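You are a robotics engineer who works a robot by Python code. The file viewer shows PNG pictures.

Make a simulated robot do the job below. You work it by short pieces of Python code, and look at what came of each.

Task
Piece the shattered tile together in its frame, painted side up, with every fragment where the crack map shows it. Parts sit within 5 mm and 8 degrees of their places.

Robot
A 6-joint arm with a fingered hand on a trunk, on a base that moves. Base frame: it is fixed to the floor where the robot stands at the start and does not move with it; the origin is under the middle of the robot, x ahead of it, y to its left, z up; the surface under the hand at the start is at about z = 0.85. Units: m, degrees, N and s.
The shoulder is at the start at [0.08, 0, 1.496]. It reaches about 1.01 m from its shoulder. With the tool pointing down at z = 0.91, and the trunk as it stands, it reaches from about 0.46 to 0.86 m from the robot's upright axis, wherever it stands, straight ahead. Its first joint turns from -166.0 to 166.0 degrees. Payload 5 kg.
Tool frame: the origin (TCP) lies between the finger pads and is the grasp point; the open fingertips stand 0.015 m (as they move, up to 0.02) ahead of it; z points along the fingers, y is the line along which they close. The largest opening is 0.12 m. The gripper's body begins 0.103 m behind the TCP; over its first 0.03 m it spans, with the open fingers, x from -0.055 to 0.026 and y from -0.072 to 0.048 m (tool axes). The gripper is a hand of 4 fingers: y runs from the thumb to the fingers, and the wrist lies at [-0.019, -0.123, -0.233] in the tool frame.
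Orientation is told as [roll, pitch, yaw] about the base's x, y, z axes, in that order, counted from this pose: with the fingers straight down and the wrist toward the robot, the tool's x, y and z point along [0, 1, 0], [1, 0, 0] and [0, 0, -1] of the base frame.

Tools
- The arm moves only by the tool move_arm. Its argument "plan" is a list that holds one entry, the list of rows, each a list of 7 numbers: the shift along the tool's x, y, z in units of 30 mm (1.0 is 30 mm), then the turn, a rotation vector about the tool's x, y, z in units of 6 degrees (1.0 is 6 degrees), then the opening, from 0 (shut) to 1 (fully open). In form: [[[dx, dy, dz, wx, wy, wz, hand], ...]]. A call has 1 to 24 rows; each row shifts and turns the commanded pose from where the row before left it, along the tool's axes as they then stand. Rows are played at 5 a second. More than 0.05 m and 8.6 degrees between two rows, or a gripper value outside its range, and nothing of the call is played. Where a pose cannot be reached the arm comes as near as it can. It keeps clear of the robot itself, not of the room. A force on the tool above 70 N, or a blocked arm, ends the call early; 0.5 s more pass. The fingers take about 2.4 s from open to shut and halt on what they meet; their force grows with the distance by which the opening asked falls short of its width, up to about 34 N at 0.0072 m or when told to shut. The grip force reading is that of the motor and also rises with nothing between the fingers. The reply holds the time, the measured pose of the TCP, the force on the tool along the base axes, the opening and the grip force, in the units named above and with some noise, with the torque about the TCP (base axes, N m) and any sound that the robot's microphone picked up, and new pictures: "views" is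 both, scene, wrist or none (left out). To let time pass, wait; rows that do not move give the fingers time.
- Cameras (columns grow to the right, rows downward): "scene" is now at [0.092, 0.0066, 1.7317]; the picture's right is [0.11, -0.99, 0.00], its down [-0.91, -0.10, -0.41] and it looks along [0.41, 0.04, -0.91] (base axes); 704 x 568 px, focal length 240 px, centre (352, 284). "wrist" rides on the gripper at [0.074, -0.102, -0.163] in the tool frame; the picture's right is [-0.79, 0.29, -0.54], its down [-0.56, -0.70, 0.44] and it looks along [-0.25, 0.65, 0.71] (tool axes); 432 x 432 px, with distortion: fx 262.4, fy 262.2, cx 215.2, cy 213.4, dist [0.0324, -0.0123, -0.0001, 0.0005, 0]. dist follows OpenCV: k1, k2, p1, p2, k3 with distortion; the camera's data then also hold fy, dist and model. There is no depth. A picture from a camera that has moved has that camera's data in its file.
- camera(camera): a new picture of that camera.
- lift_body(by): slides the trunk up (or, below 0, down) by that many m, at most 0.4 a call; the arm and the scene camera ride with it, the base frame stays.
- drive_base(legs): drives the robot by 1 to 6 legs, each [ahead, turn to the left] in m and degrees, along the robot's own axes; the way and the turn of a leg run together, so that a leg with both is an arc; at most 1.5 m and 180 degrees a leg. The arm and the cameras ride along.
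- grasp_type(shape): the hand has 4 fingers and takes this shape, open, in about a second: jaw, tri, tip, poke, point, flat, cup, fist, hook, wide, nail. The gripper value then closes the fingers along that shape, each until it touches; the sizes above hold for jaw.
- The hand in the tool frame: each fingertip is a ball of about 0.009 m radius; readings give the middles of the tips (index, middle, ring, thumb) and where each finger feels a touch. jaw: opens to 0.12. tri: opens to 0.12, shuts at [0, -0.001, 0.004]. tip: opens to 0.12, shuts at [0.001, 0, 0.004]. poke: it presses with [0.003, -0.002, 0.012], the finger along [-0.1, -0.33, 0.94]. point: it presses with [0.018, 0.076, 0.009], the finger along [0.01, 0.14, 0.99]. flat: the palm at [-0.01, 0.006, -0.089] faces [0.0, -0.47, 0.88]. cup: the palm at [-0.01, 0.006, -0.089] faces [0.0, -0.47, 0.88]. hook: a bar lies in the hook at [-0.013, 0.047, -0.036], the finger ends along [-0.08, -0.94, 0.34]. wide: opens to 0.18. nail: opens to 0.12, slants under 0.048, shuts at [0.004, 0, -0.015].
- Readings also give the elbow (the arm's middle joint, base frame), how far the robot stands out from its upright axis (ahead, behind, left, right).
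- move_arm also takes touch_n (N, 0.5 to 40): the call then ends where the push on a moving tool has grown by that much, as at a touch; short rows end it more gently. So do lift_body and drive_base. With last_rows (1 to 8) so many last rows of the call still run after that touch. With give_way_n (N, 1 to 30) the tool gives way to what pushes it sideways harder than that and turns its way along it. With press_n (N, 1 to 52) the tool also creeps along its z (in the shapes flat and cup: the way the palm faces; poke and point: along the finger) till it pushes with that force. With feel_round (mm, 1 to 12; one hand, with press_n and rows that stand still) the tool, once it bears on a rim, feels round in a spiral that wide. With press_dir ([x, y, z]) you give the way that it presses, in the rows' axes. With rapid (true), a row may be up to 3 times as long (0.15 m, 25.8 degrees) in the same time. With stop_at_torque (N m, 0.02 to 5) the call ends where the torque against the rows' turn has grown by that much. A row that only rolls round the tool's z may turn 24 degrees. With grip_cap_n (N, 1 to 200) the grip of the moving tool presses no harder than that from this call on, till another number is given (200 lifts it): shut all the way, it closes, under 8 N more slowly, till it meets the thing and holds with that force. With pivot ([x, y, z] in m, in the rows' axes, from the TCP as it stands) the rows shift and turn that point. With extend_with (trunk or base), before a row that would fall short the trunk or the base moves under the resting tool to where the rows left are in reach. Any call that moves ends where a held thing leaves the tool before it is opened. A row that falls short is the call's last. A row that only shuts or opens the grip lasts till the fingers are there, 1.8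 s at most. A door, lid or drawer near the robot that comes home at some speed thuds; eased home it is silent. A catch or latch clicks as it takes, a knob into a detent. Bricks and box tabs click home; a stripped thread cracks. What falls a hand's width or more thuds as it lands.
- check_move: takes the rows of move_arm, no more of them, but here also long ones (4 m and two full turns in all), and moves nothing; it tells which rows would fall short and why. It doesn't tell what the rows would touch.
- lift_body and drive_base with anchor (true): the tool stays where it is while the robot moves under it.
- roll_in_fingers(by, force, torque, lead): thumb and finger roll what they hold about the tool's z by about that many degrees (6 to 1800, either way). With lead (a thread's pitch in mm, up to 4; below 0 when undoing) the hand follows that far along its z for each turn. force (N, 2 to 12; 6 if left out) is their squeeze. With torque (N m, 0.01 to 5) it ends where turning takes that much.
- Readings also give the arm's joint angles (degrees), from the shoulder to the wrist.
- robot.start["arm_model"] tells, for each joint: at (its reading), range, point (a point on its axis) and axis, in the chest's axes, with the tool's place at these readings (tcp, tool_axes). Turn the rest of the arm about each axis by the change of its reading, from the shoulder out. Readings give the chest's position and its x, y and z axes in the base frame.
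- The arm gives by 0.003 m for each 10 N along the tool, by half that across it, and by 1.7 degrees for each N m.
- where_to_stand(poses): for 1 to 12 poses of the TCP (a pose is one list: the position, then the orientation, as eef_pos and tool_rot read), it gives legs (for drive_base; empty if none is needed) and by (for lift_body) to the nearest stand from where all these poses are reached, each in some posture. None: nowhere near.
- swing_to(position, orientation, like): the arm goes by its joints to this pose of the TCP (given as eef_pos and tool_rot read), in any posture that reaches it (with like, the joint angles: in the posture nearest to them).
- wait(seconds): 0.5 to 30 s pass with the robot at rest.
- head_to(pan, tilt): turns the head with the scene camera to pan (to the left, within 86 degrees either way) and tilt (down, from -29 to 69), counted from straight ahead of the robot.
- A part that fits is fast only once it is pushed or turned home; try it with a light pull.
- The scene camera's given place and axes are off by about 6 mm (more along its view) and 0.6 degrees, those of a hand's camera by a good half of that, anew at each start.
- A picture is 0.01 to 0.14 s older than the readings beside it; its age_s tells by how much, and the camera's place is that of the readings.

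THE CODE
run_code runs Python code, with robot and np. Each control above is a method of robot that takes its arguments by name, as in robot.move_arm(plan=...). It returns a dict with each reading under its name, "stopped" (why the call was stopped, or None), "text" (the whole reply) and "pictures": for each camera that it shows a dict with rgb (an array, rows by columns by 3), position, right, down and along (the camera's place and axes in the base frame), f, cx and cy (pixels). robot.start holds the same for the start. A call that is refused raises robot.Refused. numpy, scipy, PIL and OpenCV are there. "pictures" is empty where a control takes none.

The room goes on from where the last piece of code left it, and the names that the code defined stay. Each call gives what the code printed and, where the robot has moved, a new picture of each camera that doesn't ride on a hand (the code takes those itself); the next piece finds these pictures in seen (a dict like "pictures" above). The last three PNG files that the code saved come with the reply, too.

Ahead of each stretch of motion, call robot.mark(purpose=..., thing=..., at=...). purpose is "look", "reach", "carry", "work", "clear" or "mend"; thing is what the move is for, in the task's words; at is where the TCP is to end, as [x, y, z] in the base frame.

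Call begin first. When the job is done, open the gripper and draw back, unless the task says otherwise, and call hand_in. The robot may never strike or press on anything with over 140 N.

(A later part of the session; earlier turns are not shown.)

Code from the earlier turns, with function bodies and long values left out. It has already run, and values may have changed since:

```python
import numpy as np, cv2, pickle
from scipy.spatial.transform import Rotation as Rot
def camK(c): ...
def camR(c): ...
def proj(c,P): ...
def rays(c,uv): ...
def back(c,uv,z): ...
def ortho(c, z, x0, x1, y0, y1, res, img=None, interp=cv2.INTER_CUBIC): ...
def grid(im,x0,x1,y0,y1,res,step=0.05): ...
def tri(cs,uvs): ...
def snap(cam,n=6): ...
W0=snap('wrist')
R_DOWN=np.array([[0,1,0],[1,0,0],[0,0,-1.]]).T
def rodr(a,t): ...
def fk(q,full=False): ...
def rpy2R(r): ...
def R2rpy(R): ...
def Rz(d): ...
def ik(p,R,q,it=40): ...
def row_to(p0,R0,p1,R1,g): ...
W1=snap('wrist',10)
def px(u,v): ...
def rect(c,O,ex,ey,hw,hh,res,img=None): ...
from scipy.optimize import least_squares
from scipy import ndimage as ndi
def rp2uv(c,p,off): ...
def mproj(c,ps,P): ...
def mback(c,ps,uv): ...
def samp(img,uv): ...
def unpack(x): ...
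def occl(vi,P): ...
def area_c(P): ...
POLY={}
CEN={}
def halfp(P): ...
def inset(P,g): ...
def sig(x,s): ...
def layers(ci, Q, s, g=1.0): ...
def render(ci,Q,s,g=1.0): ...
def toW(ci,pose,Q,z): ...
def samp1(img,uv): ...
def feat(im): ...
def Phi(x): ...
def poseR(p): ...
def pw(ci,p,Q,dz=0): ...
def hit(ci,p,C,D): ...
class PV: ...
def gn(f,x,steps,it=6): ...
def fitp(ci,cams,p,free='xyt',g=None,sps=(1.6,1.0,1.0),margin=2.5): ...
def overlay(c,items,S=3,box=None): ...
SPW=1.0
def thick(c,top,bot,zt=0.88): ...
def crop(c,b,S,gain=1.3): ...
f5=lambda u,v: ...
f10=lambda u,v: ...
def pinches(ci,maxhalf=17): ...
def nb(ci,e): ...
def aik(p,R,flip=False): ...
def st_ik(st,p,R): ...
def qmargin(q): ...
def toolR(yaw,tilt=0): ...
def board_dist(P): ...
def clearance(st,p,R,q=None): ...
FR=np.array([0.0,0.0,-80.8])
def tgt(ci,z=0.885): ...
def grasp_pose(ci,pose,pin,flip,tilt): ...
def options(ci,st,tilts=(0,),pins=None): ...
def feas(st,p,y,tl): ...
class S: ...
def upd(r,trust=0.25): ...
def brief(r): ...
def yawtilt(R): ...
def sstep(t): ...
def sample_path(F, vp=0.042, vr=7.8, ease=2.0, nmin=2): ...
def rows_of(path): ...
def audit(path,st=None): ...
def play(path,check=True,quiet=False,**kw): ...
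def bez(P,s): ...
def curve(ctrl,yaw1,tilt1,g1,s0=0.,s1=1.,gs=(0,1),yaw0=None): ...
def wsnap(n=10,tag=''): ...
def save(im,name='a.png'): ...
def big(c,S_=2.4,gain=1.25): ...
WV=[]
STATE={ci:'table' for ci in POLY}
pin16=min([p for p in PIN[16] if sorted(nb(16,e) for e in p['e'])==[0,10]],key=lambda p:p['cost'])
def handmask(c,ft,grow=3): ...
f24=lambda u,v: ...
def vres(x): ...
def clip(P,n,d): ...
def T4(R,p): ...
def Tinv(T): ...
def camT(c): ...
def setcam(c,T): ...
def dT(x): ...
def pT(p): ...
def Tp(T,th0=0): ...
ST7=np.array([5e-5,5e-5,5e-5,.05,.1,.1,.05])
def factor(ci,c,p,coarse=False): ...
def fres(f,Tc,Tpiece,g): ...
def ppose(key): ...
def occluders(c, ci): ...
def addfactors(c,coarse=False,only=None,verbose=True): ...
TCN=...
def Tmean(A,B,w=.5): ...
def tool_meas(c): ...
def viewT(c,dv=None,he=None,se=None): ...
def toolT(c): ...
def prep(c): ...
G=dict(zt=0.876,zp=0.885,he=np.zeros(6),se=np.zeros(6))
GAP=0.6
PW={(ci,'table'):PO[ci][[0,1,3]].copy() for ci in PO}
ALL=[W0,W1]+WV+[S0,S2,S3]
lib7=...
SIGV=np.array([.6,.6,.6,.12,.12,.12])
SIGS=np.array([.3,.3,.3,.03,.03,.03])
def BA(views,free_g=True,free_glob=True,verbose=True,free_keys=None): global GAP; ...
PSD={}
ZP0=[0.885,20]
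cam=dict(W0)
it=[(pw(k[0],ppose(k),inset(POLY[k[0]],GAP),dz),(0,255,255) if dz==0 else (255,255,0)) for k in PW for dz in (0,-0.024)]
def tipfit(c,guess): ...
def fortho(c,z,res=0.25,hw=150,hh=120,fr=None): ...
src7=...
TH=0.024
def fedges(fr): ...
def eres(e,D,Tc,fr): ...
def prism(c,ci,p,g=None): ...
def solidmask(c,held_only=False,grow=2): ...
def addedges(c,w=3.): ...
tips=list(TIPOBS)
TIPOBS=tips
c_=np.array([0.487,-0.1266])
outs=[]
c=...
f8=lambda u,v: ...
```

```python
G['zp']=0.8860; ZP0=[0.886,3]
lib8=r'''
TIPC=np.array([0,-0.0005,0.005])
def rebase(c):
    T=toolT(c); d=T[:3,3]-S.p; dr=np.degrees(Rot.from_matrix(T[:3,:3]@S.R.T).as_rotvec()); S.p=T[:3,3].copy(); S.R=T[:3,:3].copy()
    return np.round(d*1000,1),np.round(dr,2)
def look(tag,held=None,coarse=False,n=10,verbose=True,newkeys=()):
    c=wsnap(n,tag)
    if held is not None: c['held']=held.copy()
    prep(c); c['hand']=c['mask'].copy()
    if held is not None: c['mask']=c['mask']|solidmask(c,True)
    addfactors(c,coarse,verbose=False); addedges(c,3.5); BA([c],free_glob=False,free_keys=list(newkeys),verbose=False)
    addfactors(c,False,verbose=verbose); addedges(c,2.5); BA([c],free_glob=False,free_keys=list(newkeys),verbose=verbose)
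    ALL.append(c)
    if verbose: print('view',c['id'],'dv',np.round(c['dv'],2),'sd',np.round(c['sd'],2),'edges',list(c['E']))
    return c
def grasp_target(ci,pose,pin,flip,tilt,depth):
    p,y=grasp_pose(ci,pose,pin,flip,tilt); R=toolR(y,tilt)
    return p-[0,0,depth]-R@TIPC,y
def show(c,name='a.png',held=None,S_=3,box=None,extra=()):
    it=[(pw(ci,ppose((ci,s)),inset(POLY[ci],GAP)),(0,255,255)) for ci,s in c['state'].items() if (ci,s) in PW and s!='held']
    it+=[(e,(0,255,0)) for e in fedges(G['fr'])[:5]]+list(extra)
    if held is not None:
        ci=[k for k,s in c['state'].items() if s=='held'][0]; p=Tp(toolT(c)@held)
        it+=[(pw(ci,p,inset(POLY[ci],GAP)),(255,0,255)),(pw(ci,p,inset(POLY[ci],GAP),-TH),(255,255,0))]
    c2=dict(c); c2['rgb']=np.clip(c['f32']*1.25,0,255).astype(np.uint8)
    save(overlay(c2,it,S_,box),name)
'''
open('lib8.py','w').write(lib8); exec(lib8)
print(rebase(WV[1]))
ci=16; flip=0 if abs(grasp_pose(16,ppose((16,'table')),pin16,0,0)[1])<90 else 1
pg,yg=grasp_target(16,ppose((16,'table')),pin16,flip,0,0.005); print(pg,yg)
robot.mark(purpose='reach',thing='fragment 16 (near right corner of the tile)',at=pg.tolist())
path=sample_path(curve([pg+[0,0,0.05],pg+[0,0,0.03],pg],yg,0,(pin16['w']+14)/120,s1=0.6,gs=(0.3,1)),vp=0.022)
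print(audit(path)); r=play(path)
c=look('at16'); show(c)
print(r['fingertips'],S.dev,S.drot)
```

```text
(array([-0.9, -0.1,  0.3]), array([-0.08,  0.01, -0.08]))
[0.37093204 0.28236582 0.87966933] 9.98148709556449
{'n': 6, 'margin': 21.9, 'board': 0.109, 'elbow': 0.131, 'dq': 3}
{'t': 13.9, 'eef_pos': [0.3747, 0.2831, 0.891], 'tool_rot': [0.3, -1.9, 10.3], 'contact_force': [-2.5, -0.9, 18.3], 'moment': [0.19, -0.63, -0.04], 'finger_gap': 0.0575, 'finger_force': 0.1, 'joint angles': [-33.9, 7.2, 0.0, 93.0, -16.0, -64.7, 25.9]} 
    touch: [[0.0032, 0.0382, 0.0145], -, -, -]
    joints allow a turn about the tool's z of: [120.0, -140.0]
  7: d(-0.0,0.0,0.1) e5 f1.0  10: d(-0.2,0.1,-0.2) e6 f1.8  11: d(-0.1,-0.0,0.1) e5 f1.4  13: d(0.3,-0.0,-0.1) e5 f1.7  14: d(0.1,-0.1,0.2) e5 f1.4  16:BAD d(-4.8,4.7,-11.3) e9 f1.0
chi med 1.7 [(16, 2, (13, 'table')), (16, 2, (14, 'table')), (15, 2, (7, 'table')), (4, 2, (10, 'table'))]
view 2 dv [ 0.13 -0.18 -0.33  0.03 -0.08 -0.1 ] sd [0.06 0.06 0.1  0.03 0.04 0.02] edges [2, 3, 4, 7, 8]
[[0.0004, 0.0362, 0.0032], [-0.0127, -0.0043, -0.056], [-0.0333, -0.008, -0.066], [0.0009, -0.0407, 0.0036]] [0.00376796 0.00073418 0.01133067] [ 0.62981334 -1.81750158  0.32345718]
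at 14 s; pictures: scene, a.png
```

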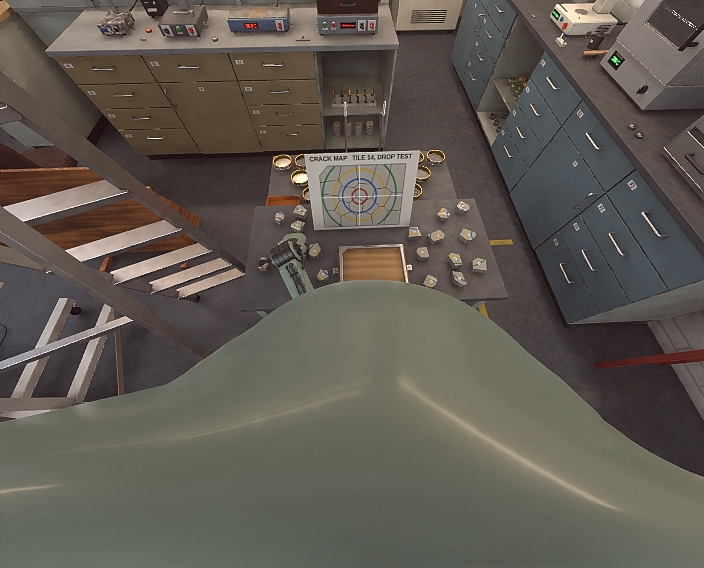

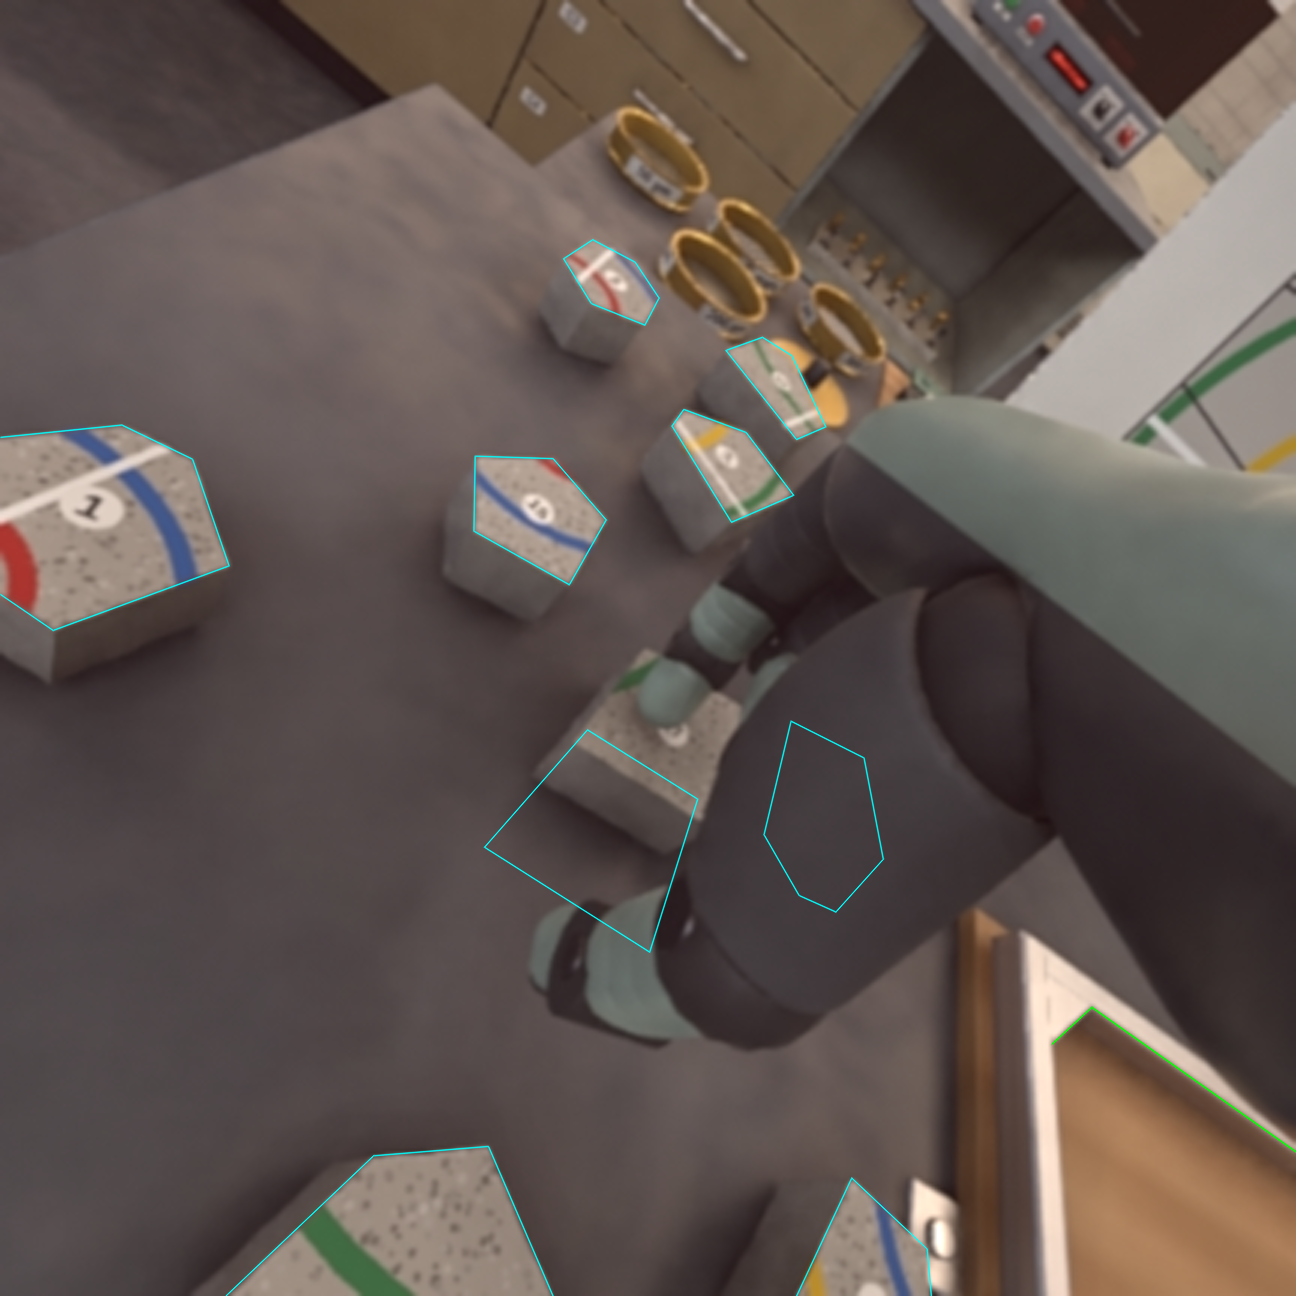

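```python
c=WV[-1]
P=back(c,[[578/3-.33,737/3-.33],[650/3-.33,650/3-.33],[675/3-.33,735/3-.33]],G['zt']); print(P, pw(16,ppose((16,'table')),inset(POLY[16],GAP)))
p=ppose((16,'table')); p[:2]=P[2,:2]
x,vs=fitp(16,[c],p,'xyt',sps=(3,2,1.3,1)); print(x,vs[0].frac,np.median(vs[0].e))
c['state']=dict(c['state']); c['state'][16]='table2'; STATE[16]='table2'; PW[(16,'table2')]=x[[0,1,3]]
S.p=pg.copy(); S.R=toolR(yg)
pg2,yg2=grasp_target(16,ppose((16,'table2')),pin16,flip,0,0.005); print(pg2,yg2)
assert np.linalg.norm(pg2-pg)<0.06 and abs(yg2-yg)<25
robot.mark(purpose='mend',thing='fragment 16 (near right corner of the tile)',at=(pg2+[0,0,0.03]).tolist())
path=sample_path(curve([pg+[0,0,0.035],pg+[0,0,0.04],pg2+[0,0,0.03]],yg2,0,(pin16['w']+16)/120,s0=0.4,gs=(0.4,1)),vp=0.02)
print(audit(path)); r=play(path)
c=look('hover16b',newkeys=[(16,'table2')]); show(c); print(PW[(16,'table2')],S.dev,S.drot)
```

```text
[[0.38571326 0.30309199 0.87966933]
 [0.4296488  0.30052853 0.87966933]
 [0.41015858 0.27953049 0.87966933]] [[0.34379965 0.30611824 0.87966933]
 [0.35095508 0.2572903  0.87966933]
 [0.3975928  0.26412477 0.87966933]
 [0.38972703 0.30229462 0.87966933]]
[  0.41012579   0.2817261    0.87966933 281.1625107    0.
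   0.           0.53694249] 0.6821732972970684 6.8633584861132775
[0.41145345 0.28192687 0.87966933] 12.807003143291695
{'n': 6, 'margin': 22.3, 'board': 0.085, 'elbow': 0.134, 'dq': 3}
{'t': 15.6, 'eef_pos': [0.4124, 0.282, 0.9107], 'tool_rot': [0.1, 0.0, 12.9], 'contact_force': [0.6, 0.2, -0.6], 'moment': [-0.03, 0.05, 0.0], 'finger_gap': 0.0607, 'finger_force': 0.0, 'joint angles': [-30.4, 12.6, 0.0, 90.0, -11.4, -67.3, 18.7]} 
    joints allow a turn about the tool's z of: [110.0, -120.0]
  10: d(-0.3,0.0,-0.0) e5 f1.4  11: d(0.0,-0.1,0.1) e5 f1.2  13: d(0.0,0.0,-0.1) e5 f1.6  14: d(-0.0,0.0,0.1) e5 f1.4  16: d(-0.0,0.0,-0.0) e5 f1.1
chi med 1.7 [(22, 3, (10, 'table')), (19, 3, (14, 'table')), (10, 3, (16, 'table2')), (3, 3, (13, 'table'))]
view 3 dv [ 0.4  -0.21 -0.16 -0.07 -0.01 -0.02] sd [0.09 0.11 0.16 0.04 0.05 0.03] edges [2, 3, 4, 7]
[4.10337034e-01 2.81217732e-01 2.81250305e+02] [9.46546545e-04 7.31293463e-05 1.03067289e-03] [0.09749422 0.0222459  0.09299683]
at 16 s; pictures: scene, a.png
```

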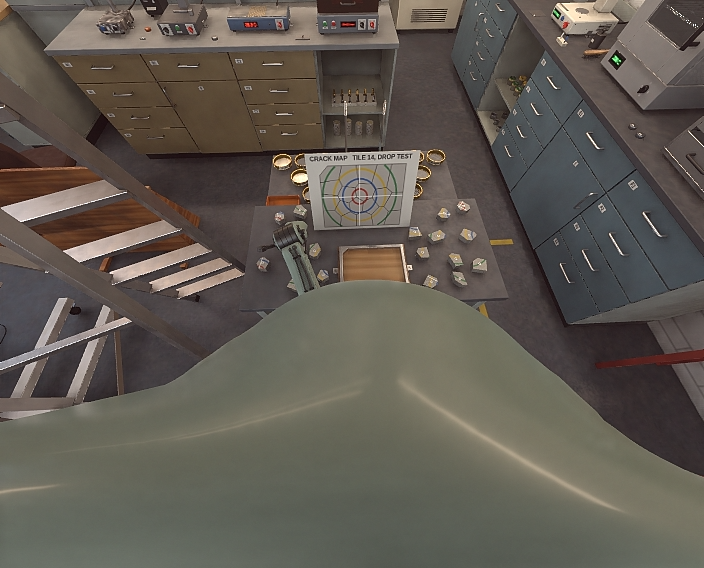

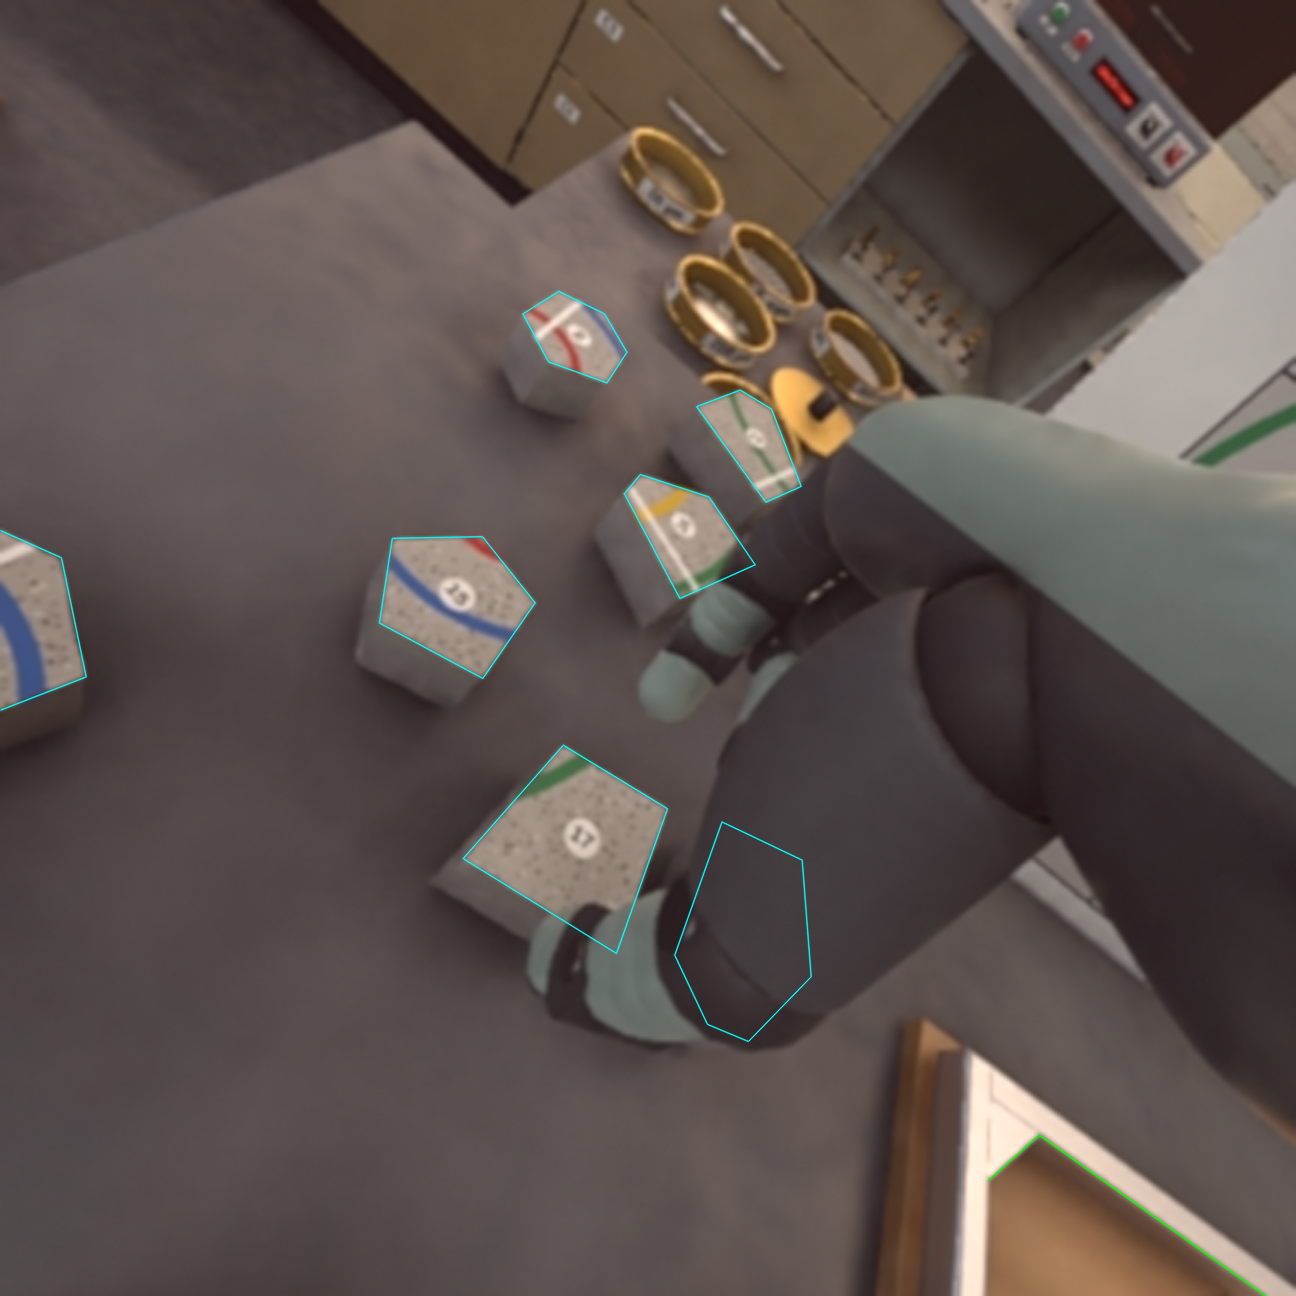

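```python
print(rebase(WV[-1]))
pg,yg=grasp_target(16,ppose((16,'table2')),pin16,flip,0,0.005); print(pg,yg)
robot.mark(purpose='reach',thing='fragment 16 (near right corner of the tile)',at=pg.tolist())
path=sample_path(curve([pg+[0,0,0.015],pg],yg,0,S.g),vp=0.012,ease=1)
r=play(path,touch_n=5)
if not r['stopped']:
    c0=look('at16b',verbose=False); print(np.round(toolT(c0)[:3,3]-pg,4))
    r=play([(S.p.copy(),S.R.copy(),0.0)],check=False,grip_cap_n=12); print(r['fingertips'])
    c=look('closed16'); show(c,S_=8,box=(130,190,290,350))
```

```text
(array([ 0.2,  0.3, -0.1]), array([ 0.01, -0.01,  0.02]))
[0.41166439 0.28142054 0.87966933] 12.894796974762812
{'t': 17.3, 'eef_pos': [0.4113, 0.2818, 0.8788], 'tool_rot': [0.1, -0.1, 12.9], 'contact_force': [0.7, -0.3, -0.2], 'moment': [0.0, 0.02, -0.01], 'finger_gap': 0.0607, 'finger_force': 0.0, 'joint angles': [-30.2, 12.2, 0.0, 85.4, -11.9, -62.3, 19.7]} 
    joints allow a turn about the tool's z of: [100.0, -110.0]
[ 0.0005 -0.     -0.0001]
{'t': 19.0, 'eef_pos': [0.4113, 0.2822, 0.8791], 'tool_rot': [0.1, -0.1, 12.9], 'contact_force': [-0.2, 0.0, -0.4], 'moment': [0.0, -0.01, -0.03], 'finger_gap': 0.0413, 'finger_force': 12.2, 'joint angles': [-30.3, 12.2, 0.0, 85.4, -11.9, -62.3, 19.7]} 
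    mean force: [-0.2, -0.14, 0.12]
    touch: [[0.0006, 0.0234, 0.005], -, -, [-0.0006, -0.023, 0.0025]]
    joints allow a turn about the tool's z of: [100.0, -110.0]
[[0.0011, 0.0299, 0.0053], [-0.0114, -0.0043, -0.0618], [-0.0327, -0.0085, -0.0712], [-0.0007, -0.0299, 0.0037]]
  10: d(-0.4,0.1,0.1) e6 f1.5  11: d(-0.0,-0.2,0.0) e5 f1.1  13: d(0.2,0.1,-0.0) e5 f1.6  14: d(-0.1,-0.0,0.1) e5 f1.3  16: d(0.4,0.0,0.1) e6 f0.7
chi med 5.9 [(27, 5, (16, 'table2')), (19, 5, (14, 'table')), (16, 5, (10, 'table')), (13, 5, (13, 'table'))]
view 5 dv [ 0.35  0.53  0.21 -0.05  0.02  0.  ] sd [0.07 0.12 0.14 0.03 0.04 0.02] edges [2, 3, 4, 7, 8]
at 19 s; pictures: scene, a.png
```

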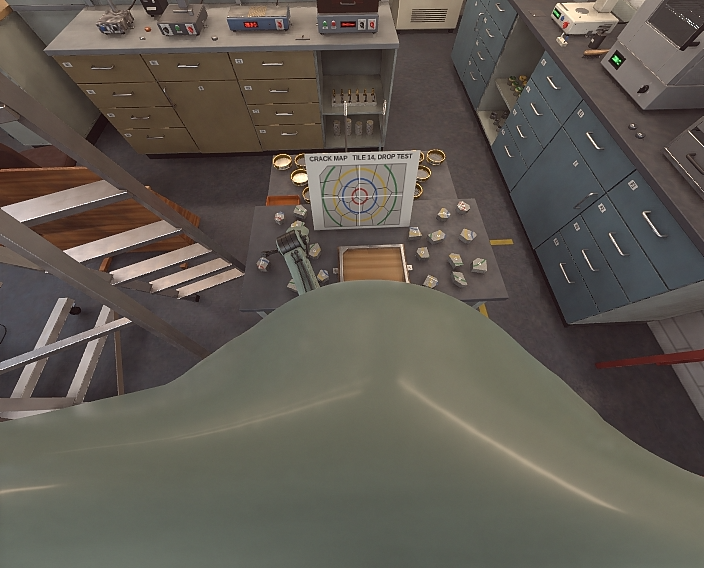

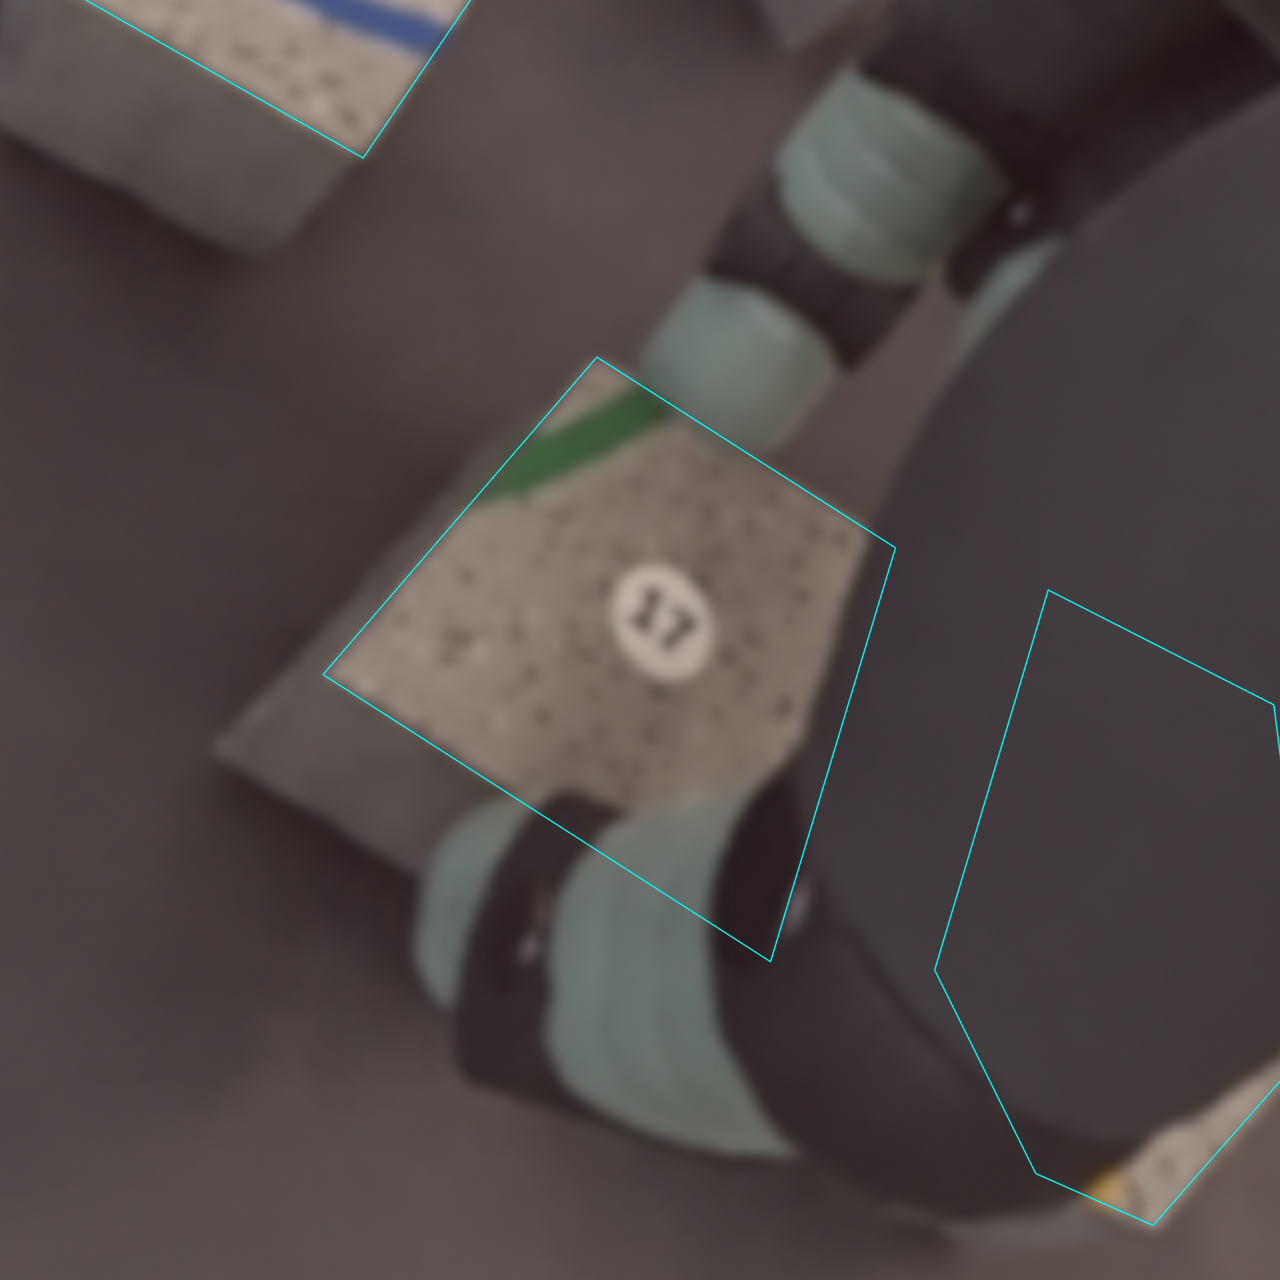

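```python
lib9=r'''
from scipy.optimize import minimize
def nominal(ci): return np.r_[FR[:2]+Rz(FR[2])[:2,:2]@CEN[ci]/1000,FR[2]]
def u2w(ci,u): return np.r_[FR[:2]+Rz(FR[2])[:2,:2]@(CEN[ci]+u[:2])/1000,FR[2]+u[2]]
def w2u(ci,v): return np.r_[Rz(FR[2])[:2,:2].T@(np.array(v[:2])-FR[:2])*1000-CEN[ci],(v[2]-FR[2]+180)%360-180]
def upoly(ci,u): return (inset(POLY[ci],GAP)-CEN[ci])@Rz(u[2])[:2,:2].T+CEN[ci]+u[:2]
def placedU(): return {ci:w2u(ci,PW[(ci,s)]) for ci,s in STATE.items() if s.startswith('placed')}
NB={ci:[nb(ci,e) for e in range(len(POLY[ci]))] for ci in POLY}
def gapterms():
    a,b,ch=G['fr'][4],G['fr'][5],G['fr'][7]; T=[]
    for ci in POLY:
        P=POLY[ci]; N,d=halfp(P)
        for e,cj in enumerate(NB[ci]):
            if 0<cj<ci: continue
            n=N[e]; g0=2*GAP
            if cj==0: g0=GAP+(a-120 if abs(n[0])>.9 else b-90 if abs(n[1])>.9 else (a+b-ch-186)/2**.5)
            for p in (P[e],P[(e+1)%len(P)]):
                co=lambda k:np.r_[n,np.radians(1)*((p-CEN[k])[0]*n[1]-(p-CEN[k])[1]*n[0])]
                T.append((ci,cj,g0,-co(ci),co(cj) if cj else None))
    return T
def plan_final(cur,wcur=0.12):
    U=placedU(); U.pop(cur,None); fr=[c for c in POLY if c not in U]; ix={c:3*i for i,c in enumerate(fr)}; A=[];b=[];w=[];own=[]
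    for ci,cj,g0,a,bb in gapterms():
        if ci in U and (cj==0 or cj in U): continue
        row=np.zeros(3*len(fr))
        for k,co in ((ci,a),(cj,bb)):
            if k in U: g0+=co@U[k]
            elif k: row[ix[k]:ix[k]+3]=co
        o=cur in (ci,cj) and all(k in U or k in (0,cur) for k in (ci,cj))
        A.append(row);b.append(g0);own.append(o);w.append(wcur if o else .25 if cj==0 else 1.)
    A=np.array(A);b=np.array(b);w=np.array(w);own=np.array(own); sc=np.tile([1/2.2,1/2.2,1/1.3],len(fr))
    def f(x):
        g=A@x+b; e=w*np.exp(-(g-1.2)/.6); h=own*np.maximum(0,.45-g); z=x*sc
        return e.sum()+200*(h**2).sum()+.08*(z**2).sum()+.25*(z**6).sum(), A.T@(-e/.6-400*h)+(.16*z+1.5*z**5)*sc
    x=minimize(f,np.zeros(3*len(fr)),jac=True,method='L-BFGS-B').x; g=A@x+b
    return x[ix[cur]:ix[cur]+3],(g[~own].min() if (~own).any() else 9,np.median(g[~own]) if (~own).any() else 9)
def sep(P,Q):
    N,d=halfp(P); M,e=halfp(Q)
    return max(((Q@N.T).min(0)-d).max(),((P@M.T).min(0)-e).max())
def gaps(ci,u,U=None):
    U=placedU() if U is None else U; P=upoly(ci,u); a,b,ch=G['fr'][4],G['fr'][5],G['fr'][7]; o={}
    for cj in U:
        if cj!=ci and np.linalg.norm(CEN[cj]-CEN[ci])<95:
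            s=sep(P,upoly(cj,U[cj]))
            if s<7: o[cj]=s
    for nm,s in (('R',a-P[:,0].max()),('L',a+P[:,0].min()),('T',b-P[:,1].max()),('B',b+P[:,1].min()),('C',(a+b-ch-(P[:,1]-P[:,0]).max())/2**.5)):
        if s<7: o[nm]=s
    return o
def plan_insert(ci,uf):
    U=placedU()
    f=lambda u:sum(np.exp(-(s-1.2)/.45) for s in gaps(ci,u,U).values())+.012*((u-uf)**2*[1,1,2]).sum()
    return minimize(f,uf,method='Nelder-Mead',options=dict(xatol=.02,fatol=1e-5,initial_simplex=uf+np.r_[np.zeros((1,3)),np.eye(3)*.7])).x
def fmt(d): return {k:round(float(v),2) for k,v in d.items()}
def heldfit(c,ci,H,prior=None):
    # pose of the held fragment in the tool frame; prior: (sigma mm x,y,z, sigma deg z, tilt)
    c2=dict(c); c2['mask']=heldmask(c); Tt=toolT(c); p=Tp(Tt@H); p0=p.copy()
    sg=np.array(prior if prior is not None else [5,5,5,5,5,5])*[1e-3,1e-3,1e-3,1,1,1]
    for m in (2,1.3,1,1):
        v=PV(ci,c2,p,GAP,m*SPW,3.2*m)
        for j in range(2):
            v.reweight(p,GAP,25 if m>1.5 else 12); s=np.sqrt((v.res(p,GAP)**2).mean())*5
            p,r=gn(lambda x:np.r_[v.res(x,GAP)/s,(x-p0)/sg],p,ST7[:6],4)
    f=lambda x:np.r_[v.res(x,GAP)/s,(x-p0)/sg]
    J=np.stack([(f(p+np.eye(6)[i]*ST7[i])-f(p-np.eye(6)[i]*ST7[i]))/(2*ST7[i]) for i in range(6)],1)
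    sd_=np.sqrt(np.diag(np.linalg.inv(J.T@J)))*[1e3,1e3,1e3,1,1,1]
    return Tinv(Tt)@pT(p),dict(d=np.round((p-p0)*[1e3,1e3,1e3,1,1,1],2),sd=np.round(sd_,2),e=round(float(np.median(v.e)),1),frac=round(v.frac,2))
def heldmask(c):
    # the thumb hides the fragment; the index is behind it
    m=np.zeros((432,432),np.uint8); ft=np.array(c['r']['fingertips'])
    cam=dict(c); setcam(cam,TCN@dT(G['he'])); tt=proj(cam,ft[3])
    cv2.fillPoly(m,[np.round(np.array([(229,283),(234,262),(240,246),(250,231),(300,190),(431,190),(431,431),(229,350)])).astype(np.int32)],1)
    th=np.linspace(0,2*np.pi,20)
    for cs in ([(tt[0]+1,tt[1]-2,15),(tt[0]+14,tt[1]+1,21)],[(tt[0]+14,tt[1]+1,21),(tt[0]+30,tt[1]+5,25),(246,308,28)]):
        P=np.concatenate([np.c_[x+r*np.cos(th),y+r*np.sin(th)] for x,y,r in cs]); cv2.fillConvexPoly(m,cv2.convexHull(np.round(P).astype(np.int32)),1)
    return cv2.dilate(m,cv2.getStructuringElement(cv2.MORPH_ELLIPSE,(5,5)))>0
def tool_for(ci,H,u,dz):
    v=u2w(ci,u); return T4(Rz(v[2]),[v[0],v[1],G['zp']+dz])@Tinv(H)
def blend(Ta,Tb,s):
    T=Tmean(Ta,Tb,s); return T[:3,3],T[:3,:3]
def carry_path(T1,zc=0.945,via=None,yaw0=None,yaw1=None,s0=0.12,s1=0.9):
    p0=S.p.copy(); p1=T1[:3,3]; y1,t1=yawtilt(T1[:3,:3]); y1=y1 if yaw1 is None else yaw1+(y1-yaw1+180)%360-180
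    up=lambda p,z:np.r_[p[:2],z]; zt=zc+0.012
    ctrl=[up(p0,zc),up(p0,zt)]+([np.r_[v,zt] for v in via] if via is not None else [])+[up(p1,zt),up(p1,zc),p1]
    F0=curve(ctrl,y1,t1,S.g,s0,s1,yaw0=yaw0); E=Rot.from_matrix(T1[:3,:3]@toolR(y1,t1).T).as_rotvec()
    def F(s):
        p,R,g=F0(s); return p,Rot.from_rotvec(E*s).as_matrix()@R,g
    return sample_path(F,vp=lambda s:0.016+0.026*min(1,s/.2,(1-s)/.25))
def sweep(path,ci,H):
    # least height of the carried fragment's underside over any other fragment that it passes above
    worst=1
    for a,b in zip([(S.p,S.R,0)]+path[:-1],path):
        for s in (.33,.67,1):
            T=Tmean(T4(a[1],a[0]),T4(b[1],b[0]),s); p=Tp(T@H); B=pw(ci,p,POLY[ci],-TH)
            for cj,st in STATE.items():
                if cj==ci: continue
                q=ppose((cj,st))
                if np.linalg.norm(q[:2]-p[:2])<.11 and sep(B[:,:2],pw(cj,q,POLY[cj])[:,:2])<0.004: worst=min(worst,B[:,2].min()-q[2])
    return round(float(worst),4)
'''
open('lib9.py','w').write(lib9); exec(lib9)
c=WV[-1]; H0=Tinv(toolT(c))@pT(ppose((16,'table2')))
H,info=heldfit(c,16,H0,[3,3,.05,3,.02,.02]); print(info)
H6,info=heldfit(c,16,H); print(info)
c['F'].pop((16,'table2'),None)
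print('pinch mid in tool',(H@np.r_[(pin16['B'].mean(0)-CEN[16])/1000,0,1])[:3])
STATE[16]='held'; print(rebase(c))
uf,gi=plan_final(16); ui=plan_insert(16,uf); print(uf,gi,fmt(gaps(16,uf)),ui,fmt(gaps(16,ui)))
T1=tool_for(16,H,ui,0.018)
path=carry_path(T1); print(audit(path),sweep(path,16,H))
robot.mark(purpose='carry',thing='fragment 16 (near right corner of the tile)',at=tool_for(16,H,uf,0)[:3,3].tolist())
r=play(path)
c=look('hover place16',held=H); H6b,info=heldfit(c,16,H6); print(info)
show(c,held=H)
```

```text
{'d': array([ 0.42,  0.01, -0.01,  0.24,  0.  ,  0.  ]), 'sd': array([0.09, 0.05, 0.05, 0.17, 0.02, 0.02]), 'e': 5.9, 'frac': np.float64(0.83)}
{'d': array([ 0.14, -0.  , -0.67,  0.03,  0.62,  0.82]), 'sd': array([1.74, 0.41, 2.69, 0.19, 1.2 , 1.36]), 'e': 6.0, 'frac': np.float64(0.84)}
pinch mid in tool [-1.64877124e-04 -3.64813790e-04 -5.88623834e-06]
(array([ 0.4, -0.1,  0.3]), array([ 0.04, -0.03, -0.05]))
[ 2.13849002e-01 -5.72640877e-01  5.15012773e-04] (np.float64(0.04616759853389085), np.float64(1.3270964770599116)) {'R': 0.45, 'B': 0.45} [-2.18895583e+00  1.81721216e+00  1.46281781e-04] {'R': 2.85, 'B': 2.84}
{'n': 15, 'margin': 11.5, 'board': 0.075, 'elbow': 0.122, 'dq': 6} 0.0149
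{'t': 22.4, 'eef_pos': [0.3336, -0.1272, 0.9037], 'tool_rot': [0.0, -0.2, 10.8], 'contact_force': [0.8, 0.2, -0.8], 'moment': [-0.02, 0.02, -0.02], 'finger_gap': 0.0413, 'finger_force': 12.1, 'joint angles': [28.0, -1.9, 0.0, 106.7, 23.2, -75.3, -38.9]} 
    touch: [[0.0001, 0.0231, 0.0046], -, -, [0.0, -0.0228, 0.0032]]
    joints allow a turn about the tool's z of: [130.0, -80.0]
  1: d(-0.1,-0.1,-0.3) e4 f1.3  19: d(0.0,0.0,0.2) e4 f1.3
chi med 0.3 [(26, 6, ('edge', 2)), (26, 6, (19, 'table')), (10, 6, (1, 'table')), (0, 6, ('edge', 5))]
view 6 dv [ 1.3   0.46 -0.15 -0.18  0.02 -0.17] sd [0.14 0.09 0.14 0.08 0.03 0.03] edges [0, 2, 3, 4, 5, 7, 8]
{'d': array([-2.97,  0.72,  5.12, -0.63, -0.73,  1.78]), 'sd': array([2.05, 0.56, 3.19, 0.4 , 2.13, 1.67]), 'e': 8.6, 'frac': np.float64(0.79)}
at 22 s; pictures: scene, a.png
```

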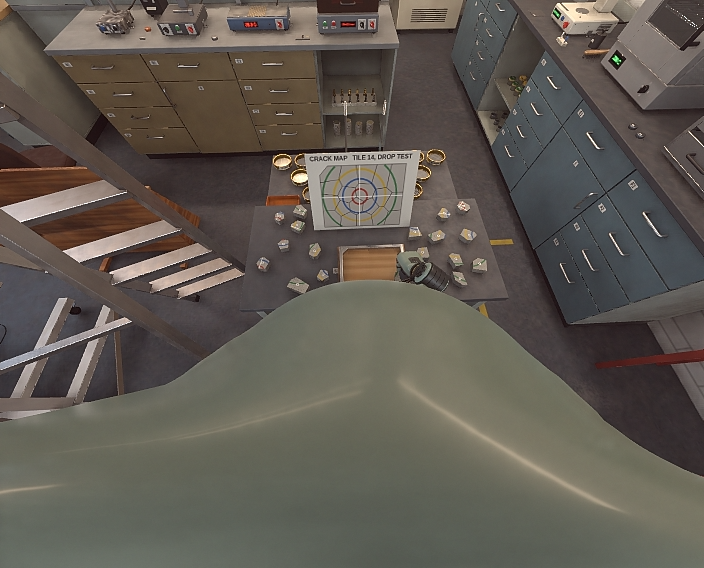

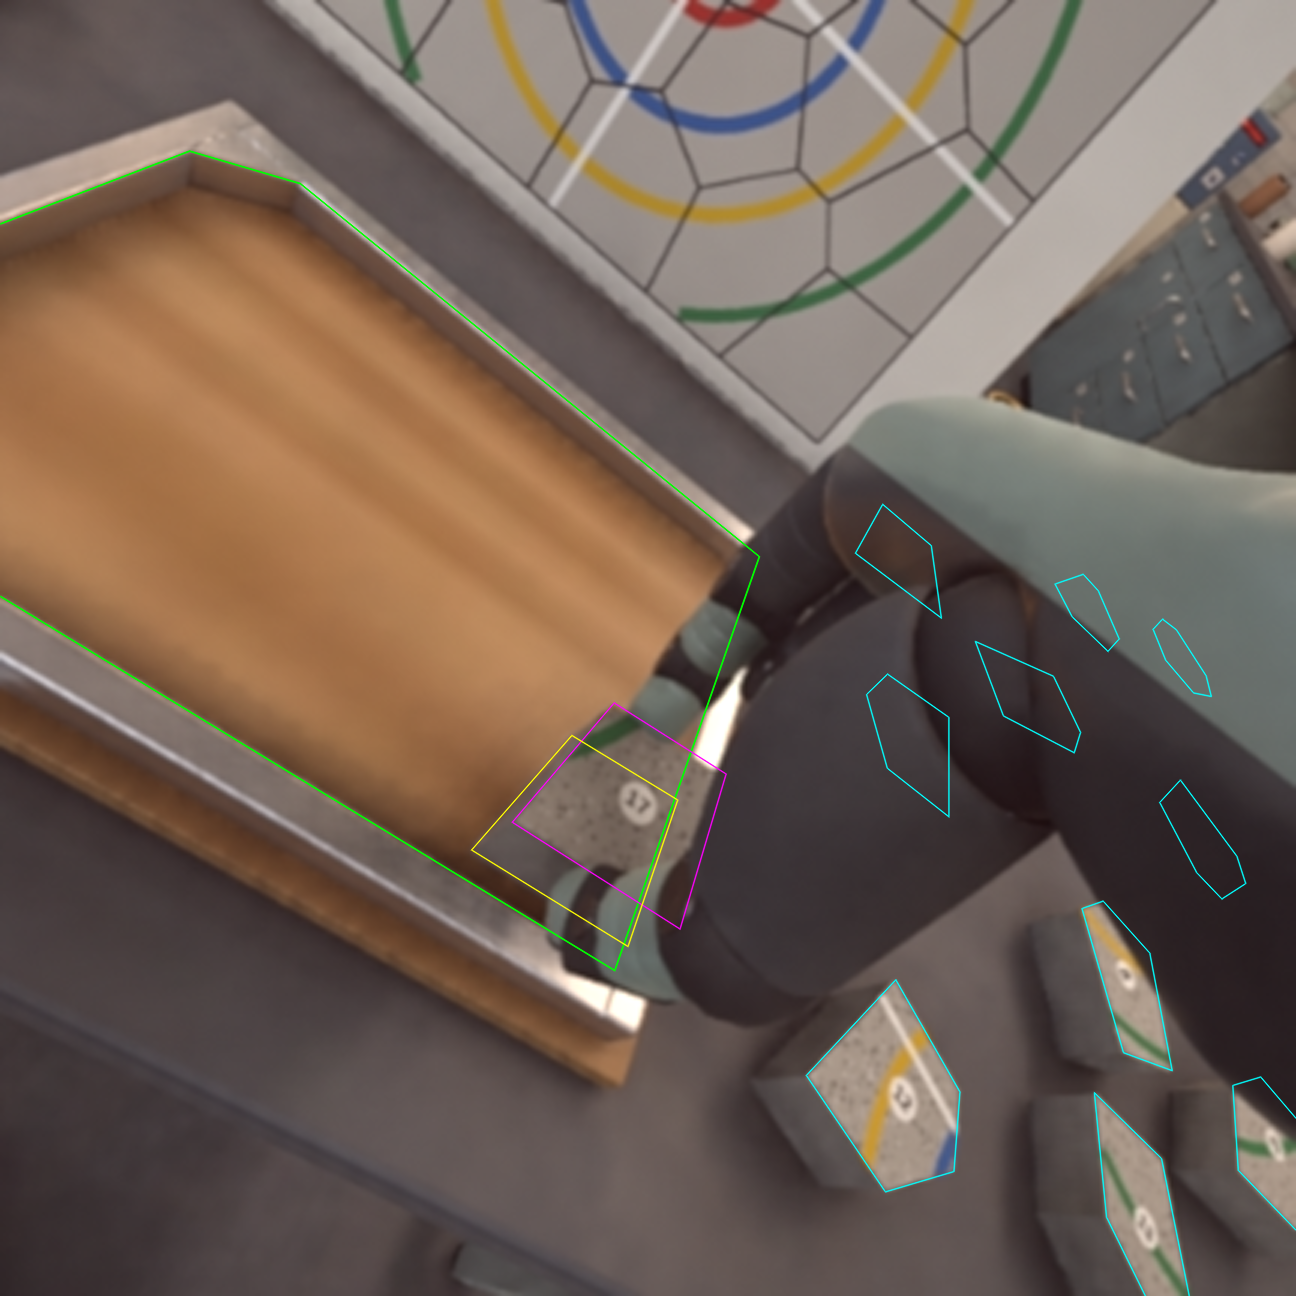

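```python
lib10=r'''
def bandpass(c,m):
    L=np.log(c['f32'].mean(-1)+5); w=m.astype(np.float32)
    lo=cv2.GaussianBlur(L*w,(0,0),3.5)/np.maximum(cv2.GaussianBlur(w,(0,0),3.5),1e-3)
    return np.where(m,L-lo,0)
def topmask(c,ci,H,er=2):
    cam=dict(c); setcam(cam,TCN@dT(G['he'])); uv=proj(cam,pw(ci,Tp(T4(R_DOWN,[0,0,0])@H),inset(POLY[ci],GAP))@R_DOWN)
    m=np.zeros((432,432),np.uint8); cv2.fillPoly(m,[np.round(uv*16).astype(np.int32)],1,shift=4)
    return (cv2.erode(m,cv2.getStructuringElement(cv2.MORPH_ELLIPSE,(2*er+1,)*2))>0)&~heldmask(c)
def slip(c0,c1,ci,H0,prior=(.5,.25,1.0,1.,4.,1.5)):
    # change of the held fragment between two wrist pictures, as a small motion in the tool frame
    cam=dict(c0); setcam(cam,TCN@dT(G['he'])); m0=topmask(c0,ci,H0); vv,uu=np.nonzero(cv2.erode(m0.astype(np.uint8),np.ones((3,3),np.uint8)))
    D=rays(cam,np.c_[uu,vv]); n=H0[:3,2]; P=cam['position']+D*(((H0[:3,3]-cam['position'])@n)/(D@n))[:,None]
    A=bandpass(c0,m0); x=np.zeros(6); C=T4(np.eye(3),[0,0,0.004]); sg=np.array(prior)
    M=lambda x:C@dT(x)@Tinv(C)
    for bl in (2.0,1.0,0.5,0.5):
        B=cv2.GaussianBlur(bandpass(c1,topmask(c1,ci,M(x)@H0)),(0,0),bl); a=cv2.GaussianBlur(A,(0,0),bl)[vv,uu]; Bs=ndi.spline_filter(B,3)
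        def f(x):
            T=M(x); uv=proj(cam,P@T[:3,:3].T+T[:3,3]); b=ndi.map_coordinates(Bs,[uv[:,1],uv[:,0]],order=3,prefilter=False)
            return b*(a@a)/max(a@b,1e-9)-a,b
        s=f(x)[0].std()*2.5
        g=lambda x:np.r_[f(x)[0]/s,x/sg]
        x,r=gn(g,x,[.03,.03,.03,.05,.05,.05],6)
    J=np.stack([(g(x+np.eye(6)[i]*.02)-g(x-np.eye(6)[i]*.02))/.04 for i in range(6)],1)
    return M(x)@H0,dict(d=np.round(x,2),sd=np.round(np.sqrt(np.diag(np.linalg.inv(J.T@J))),2),ncc=round(float(np.corrcoef(a,f(x)[1])[0,1]),3))
'''
open('lib10.py','w').write(lib10); exec(lib10)
s9=open('lib9.py').read().replace("h=own*np.maximum(0,.45-g)","h=np.maximum(0,.45-g)"); open('lib9.py','w').write(s9); exec(s9)
cC=WV[5]; H1,info=slip(cC,WV[6],16,H); print(info)
print(slip(cC,WV[6],16,H,prior=(3,3,3,5,5,5))[1])
save(np.hstack([crop(cC,(150,220,260,330),7,1.5),crop(WV[6],(150,220,260,330),7,1.5)]))
BA(ALL)
for c in WV: print(c['id'],np.round(c['dv'],2), np.round((toolT(c)[:3,3]-c['r']['eef_pos'])*1000,1), np.round((toolT(c)[:3,3]-(camT(c['raw'])@Tinv(TCN))[:3,3])*1000,1))
```

```text
{'d': array([-0.12,  0.29,  0.66,  1.33,  0.67,  0.14]), 'sd': array([0.08, 0.13, 0.19, 0.25, 0.25, 0.1 ]), 'ncc': 0.987}
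{'d': array([-0.19,  0.4 ,  0.82,  1.28,  0.65,  0.13]), 'sd': array([0.09, 0.16, 0.23, 0.28, 0.25, 0.1 ]), 'ncc': 0.987}
he [1.75 2.9  1.74 0.23 0.03 0.09] [0.83 0.86 2.35 0.06 0.05 0.06] 
se [-1.35  0.85 18.92  0.24 -0.02 -0.14] zt,zp,g [8.7875e+02 8.8600e+02 5.7000e-01] [1.88 3.   0.02] 
fr [380.69, -21.8, -80.81, 873.6, 120.21, 90.46, 11.11, 24.04] [1.61 0.97 0.09 1.9  0.18 0.13 0.15 0.27]
chi med 1.8 [(33, '-', (17, 'table')), (24, 6, ('edge', 2)), (19, 0, (12, 'table')), (19, 0, (16, 'table'))]
0 [-0.6  -0.76 -0.28  0.18  0.05  0.23] [-0.9 -0.4  0.1] [-0.5 -1.   0.4]
1 [ 0.44  0.22  0.06 -0.08 -0.01 -0.08] [0.4 0.4 0.3] [-0.2  0.5 -0.4]
2 [-0.18 -0.46 -0.31  0.07 -0.09 -0.06] [-0.3 -0.7 -0.3] [-0.5  0.2  0.9]
3 [-0.03 -0.49 -0.17 -0.02  0.04 -0.01] [-0.7 -0.2 -0.9] [-0.2 -0.   1.2]
4 [ 0.1   0.51 -0.11 -0.03 -0.01  0.05] [ 0.7 -0.9  0.8] [ 0.3  1.3 -0.6]
5 [ 0.    0.47  0.38 -0.02 -0.01  0.04] [ 0.6 -1.   0.4] [ 0.3  1.2 -1.1]
6 [ 1.02  0.32 -0.27 -0.16  0.05 -0.12] [0.1 0.2 0.1] [0.2 2.  0.4]
at 22 s; pictures: a.png
```

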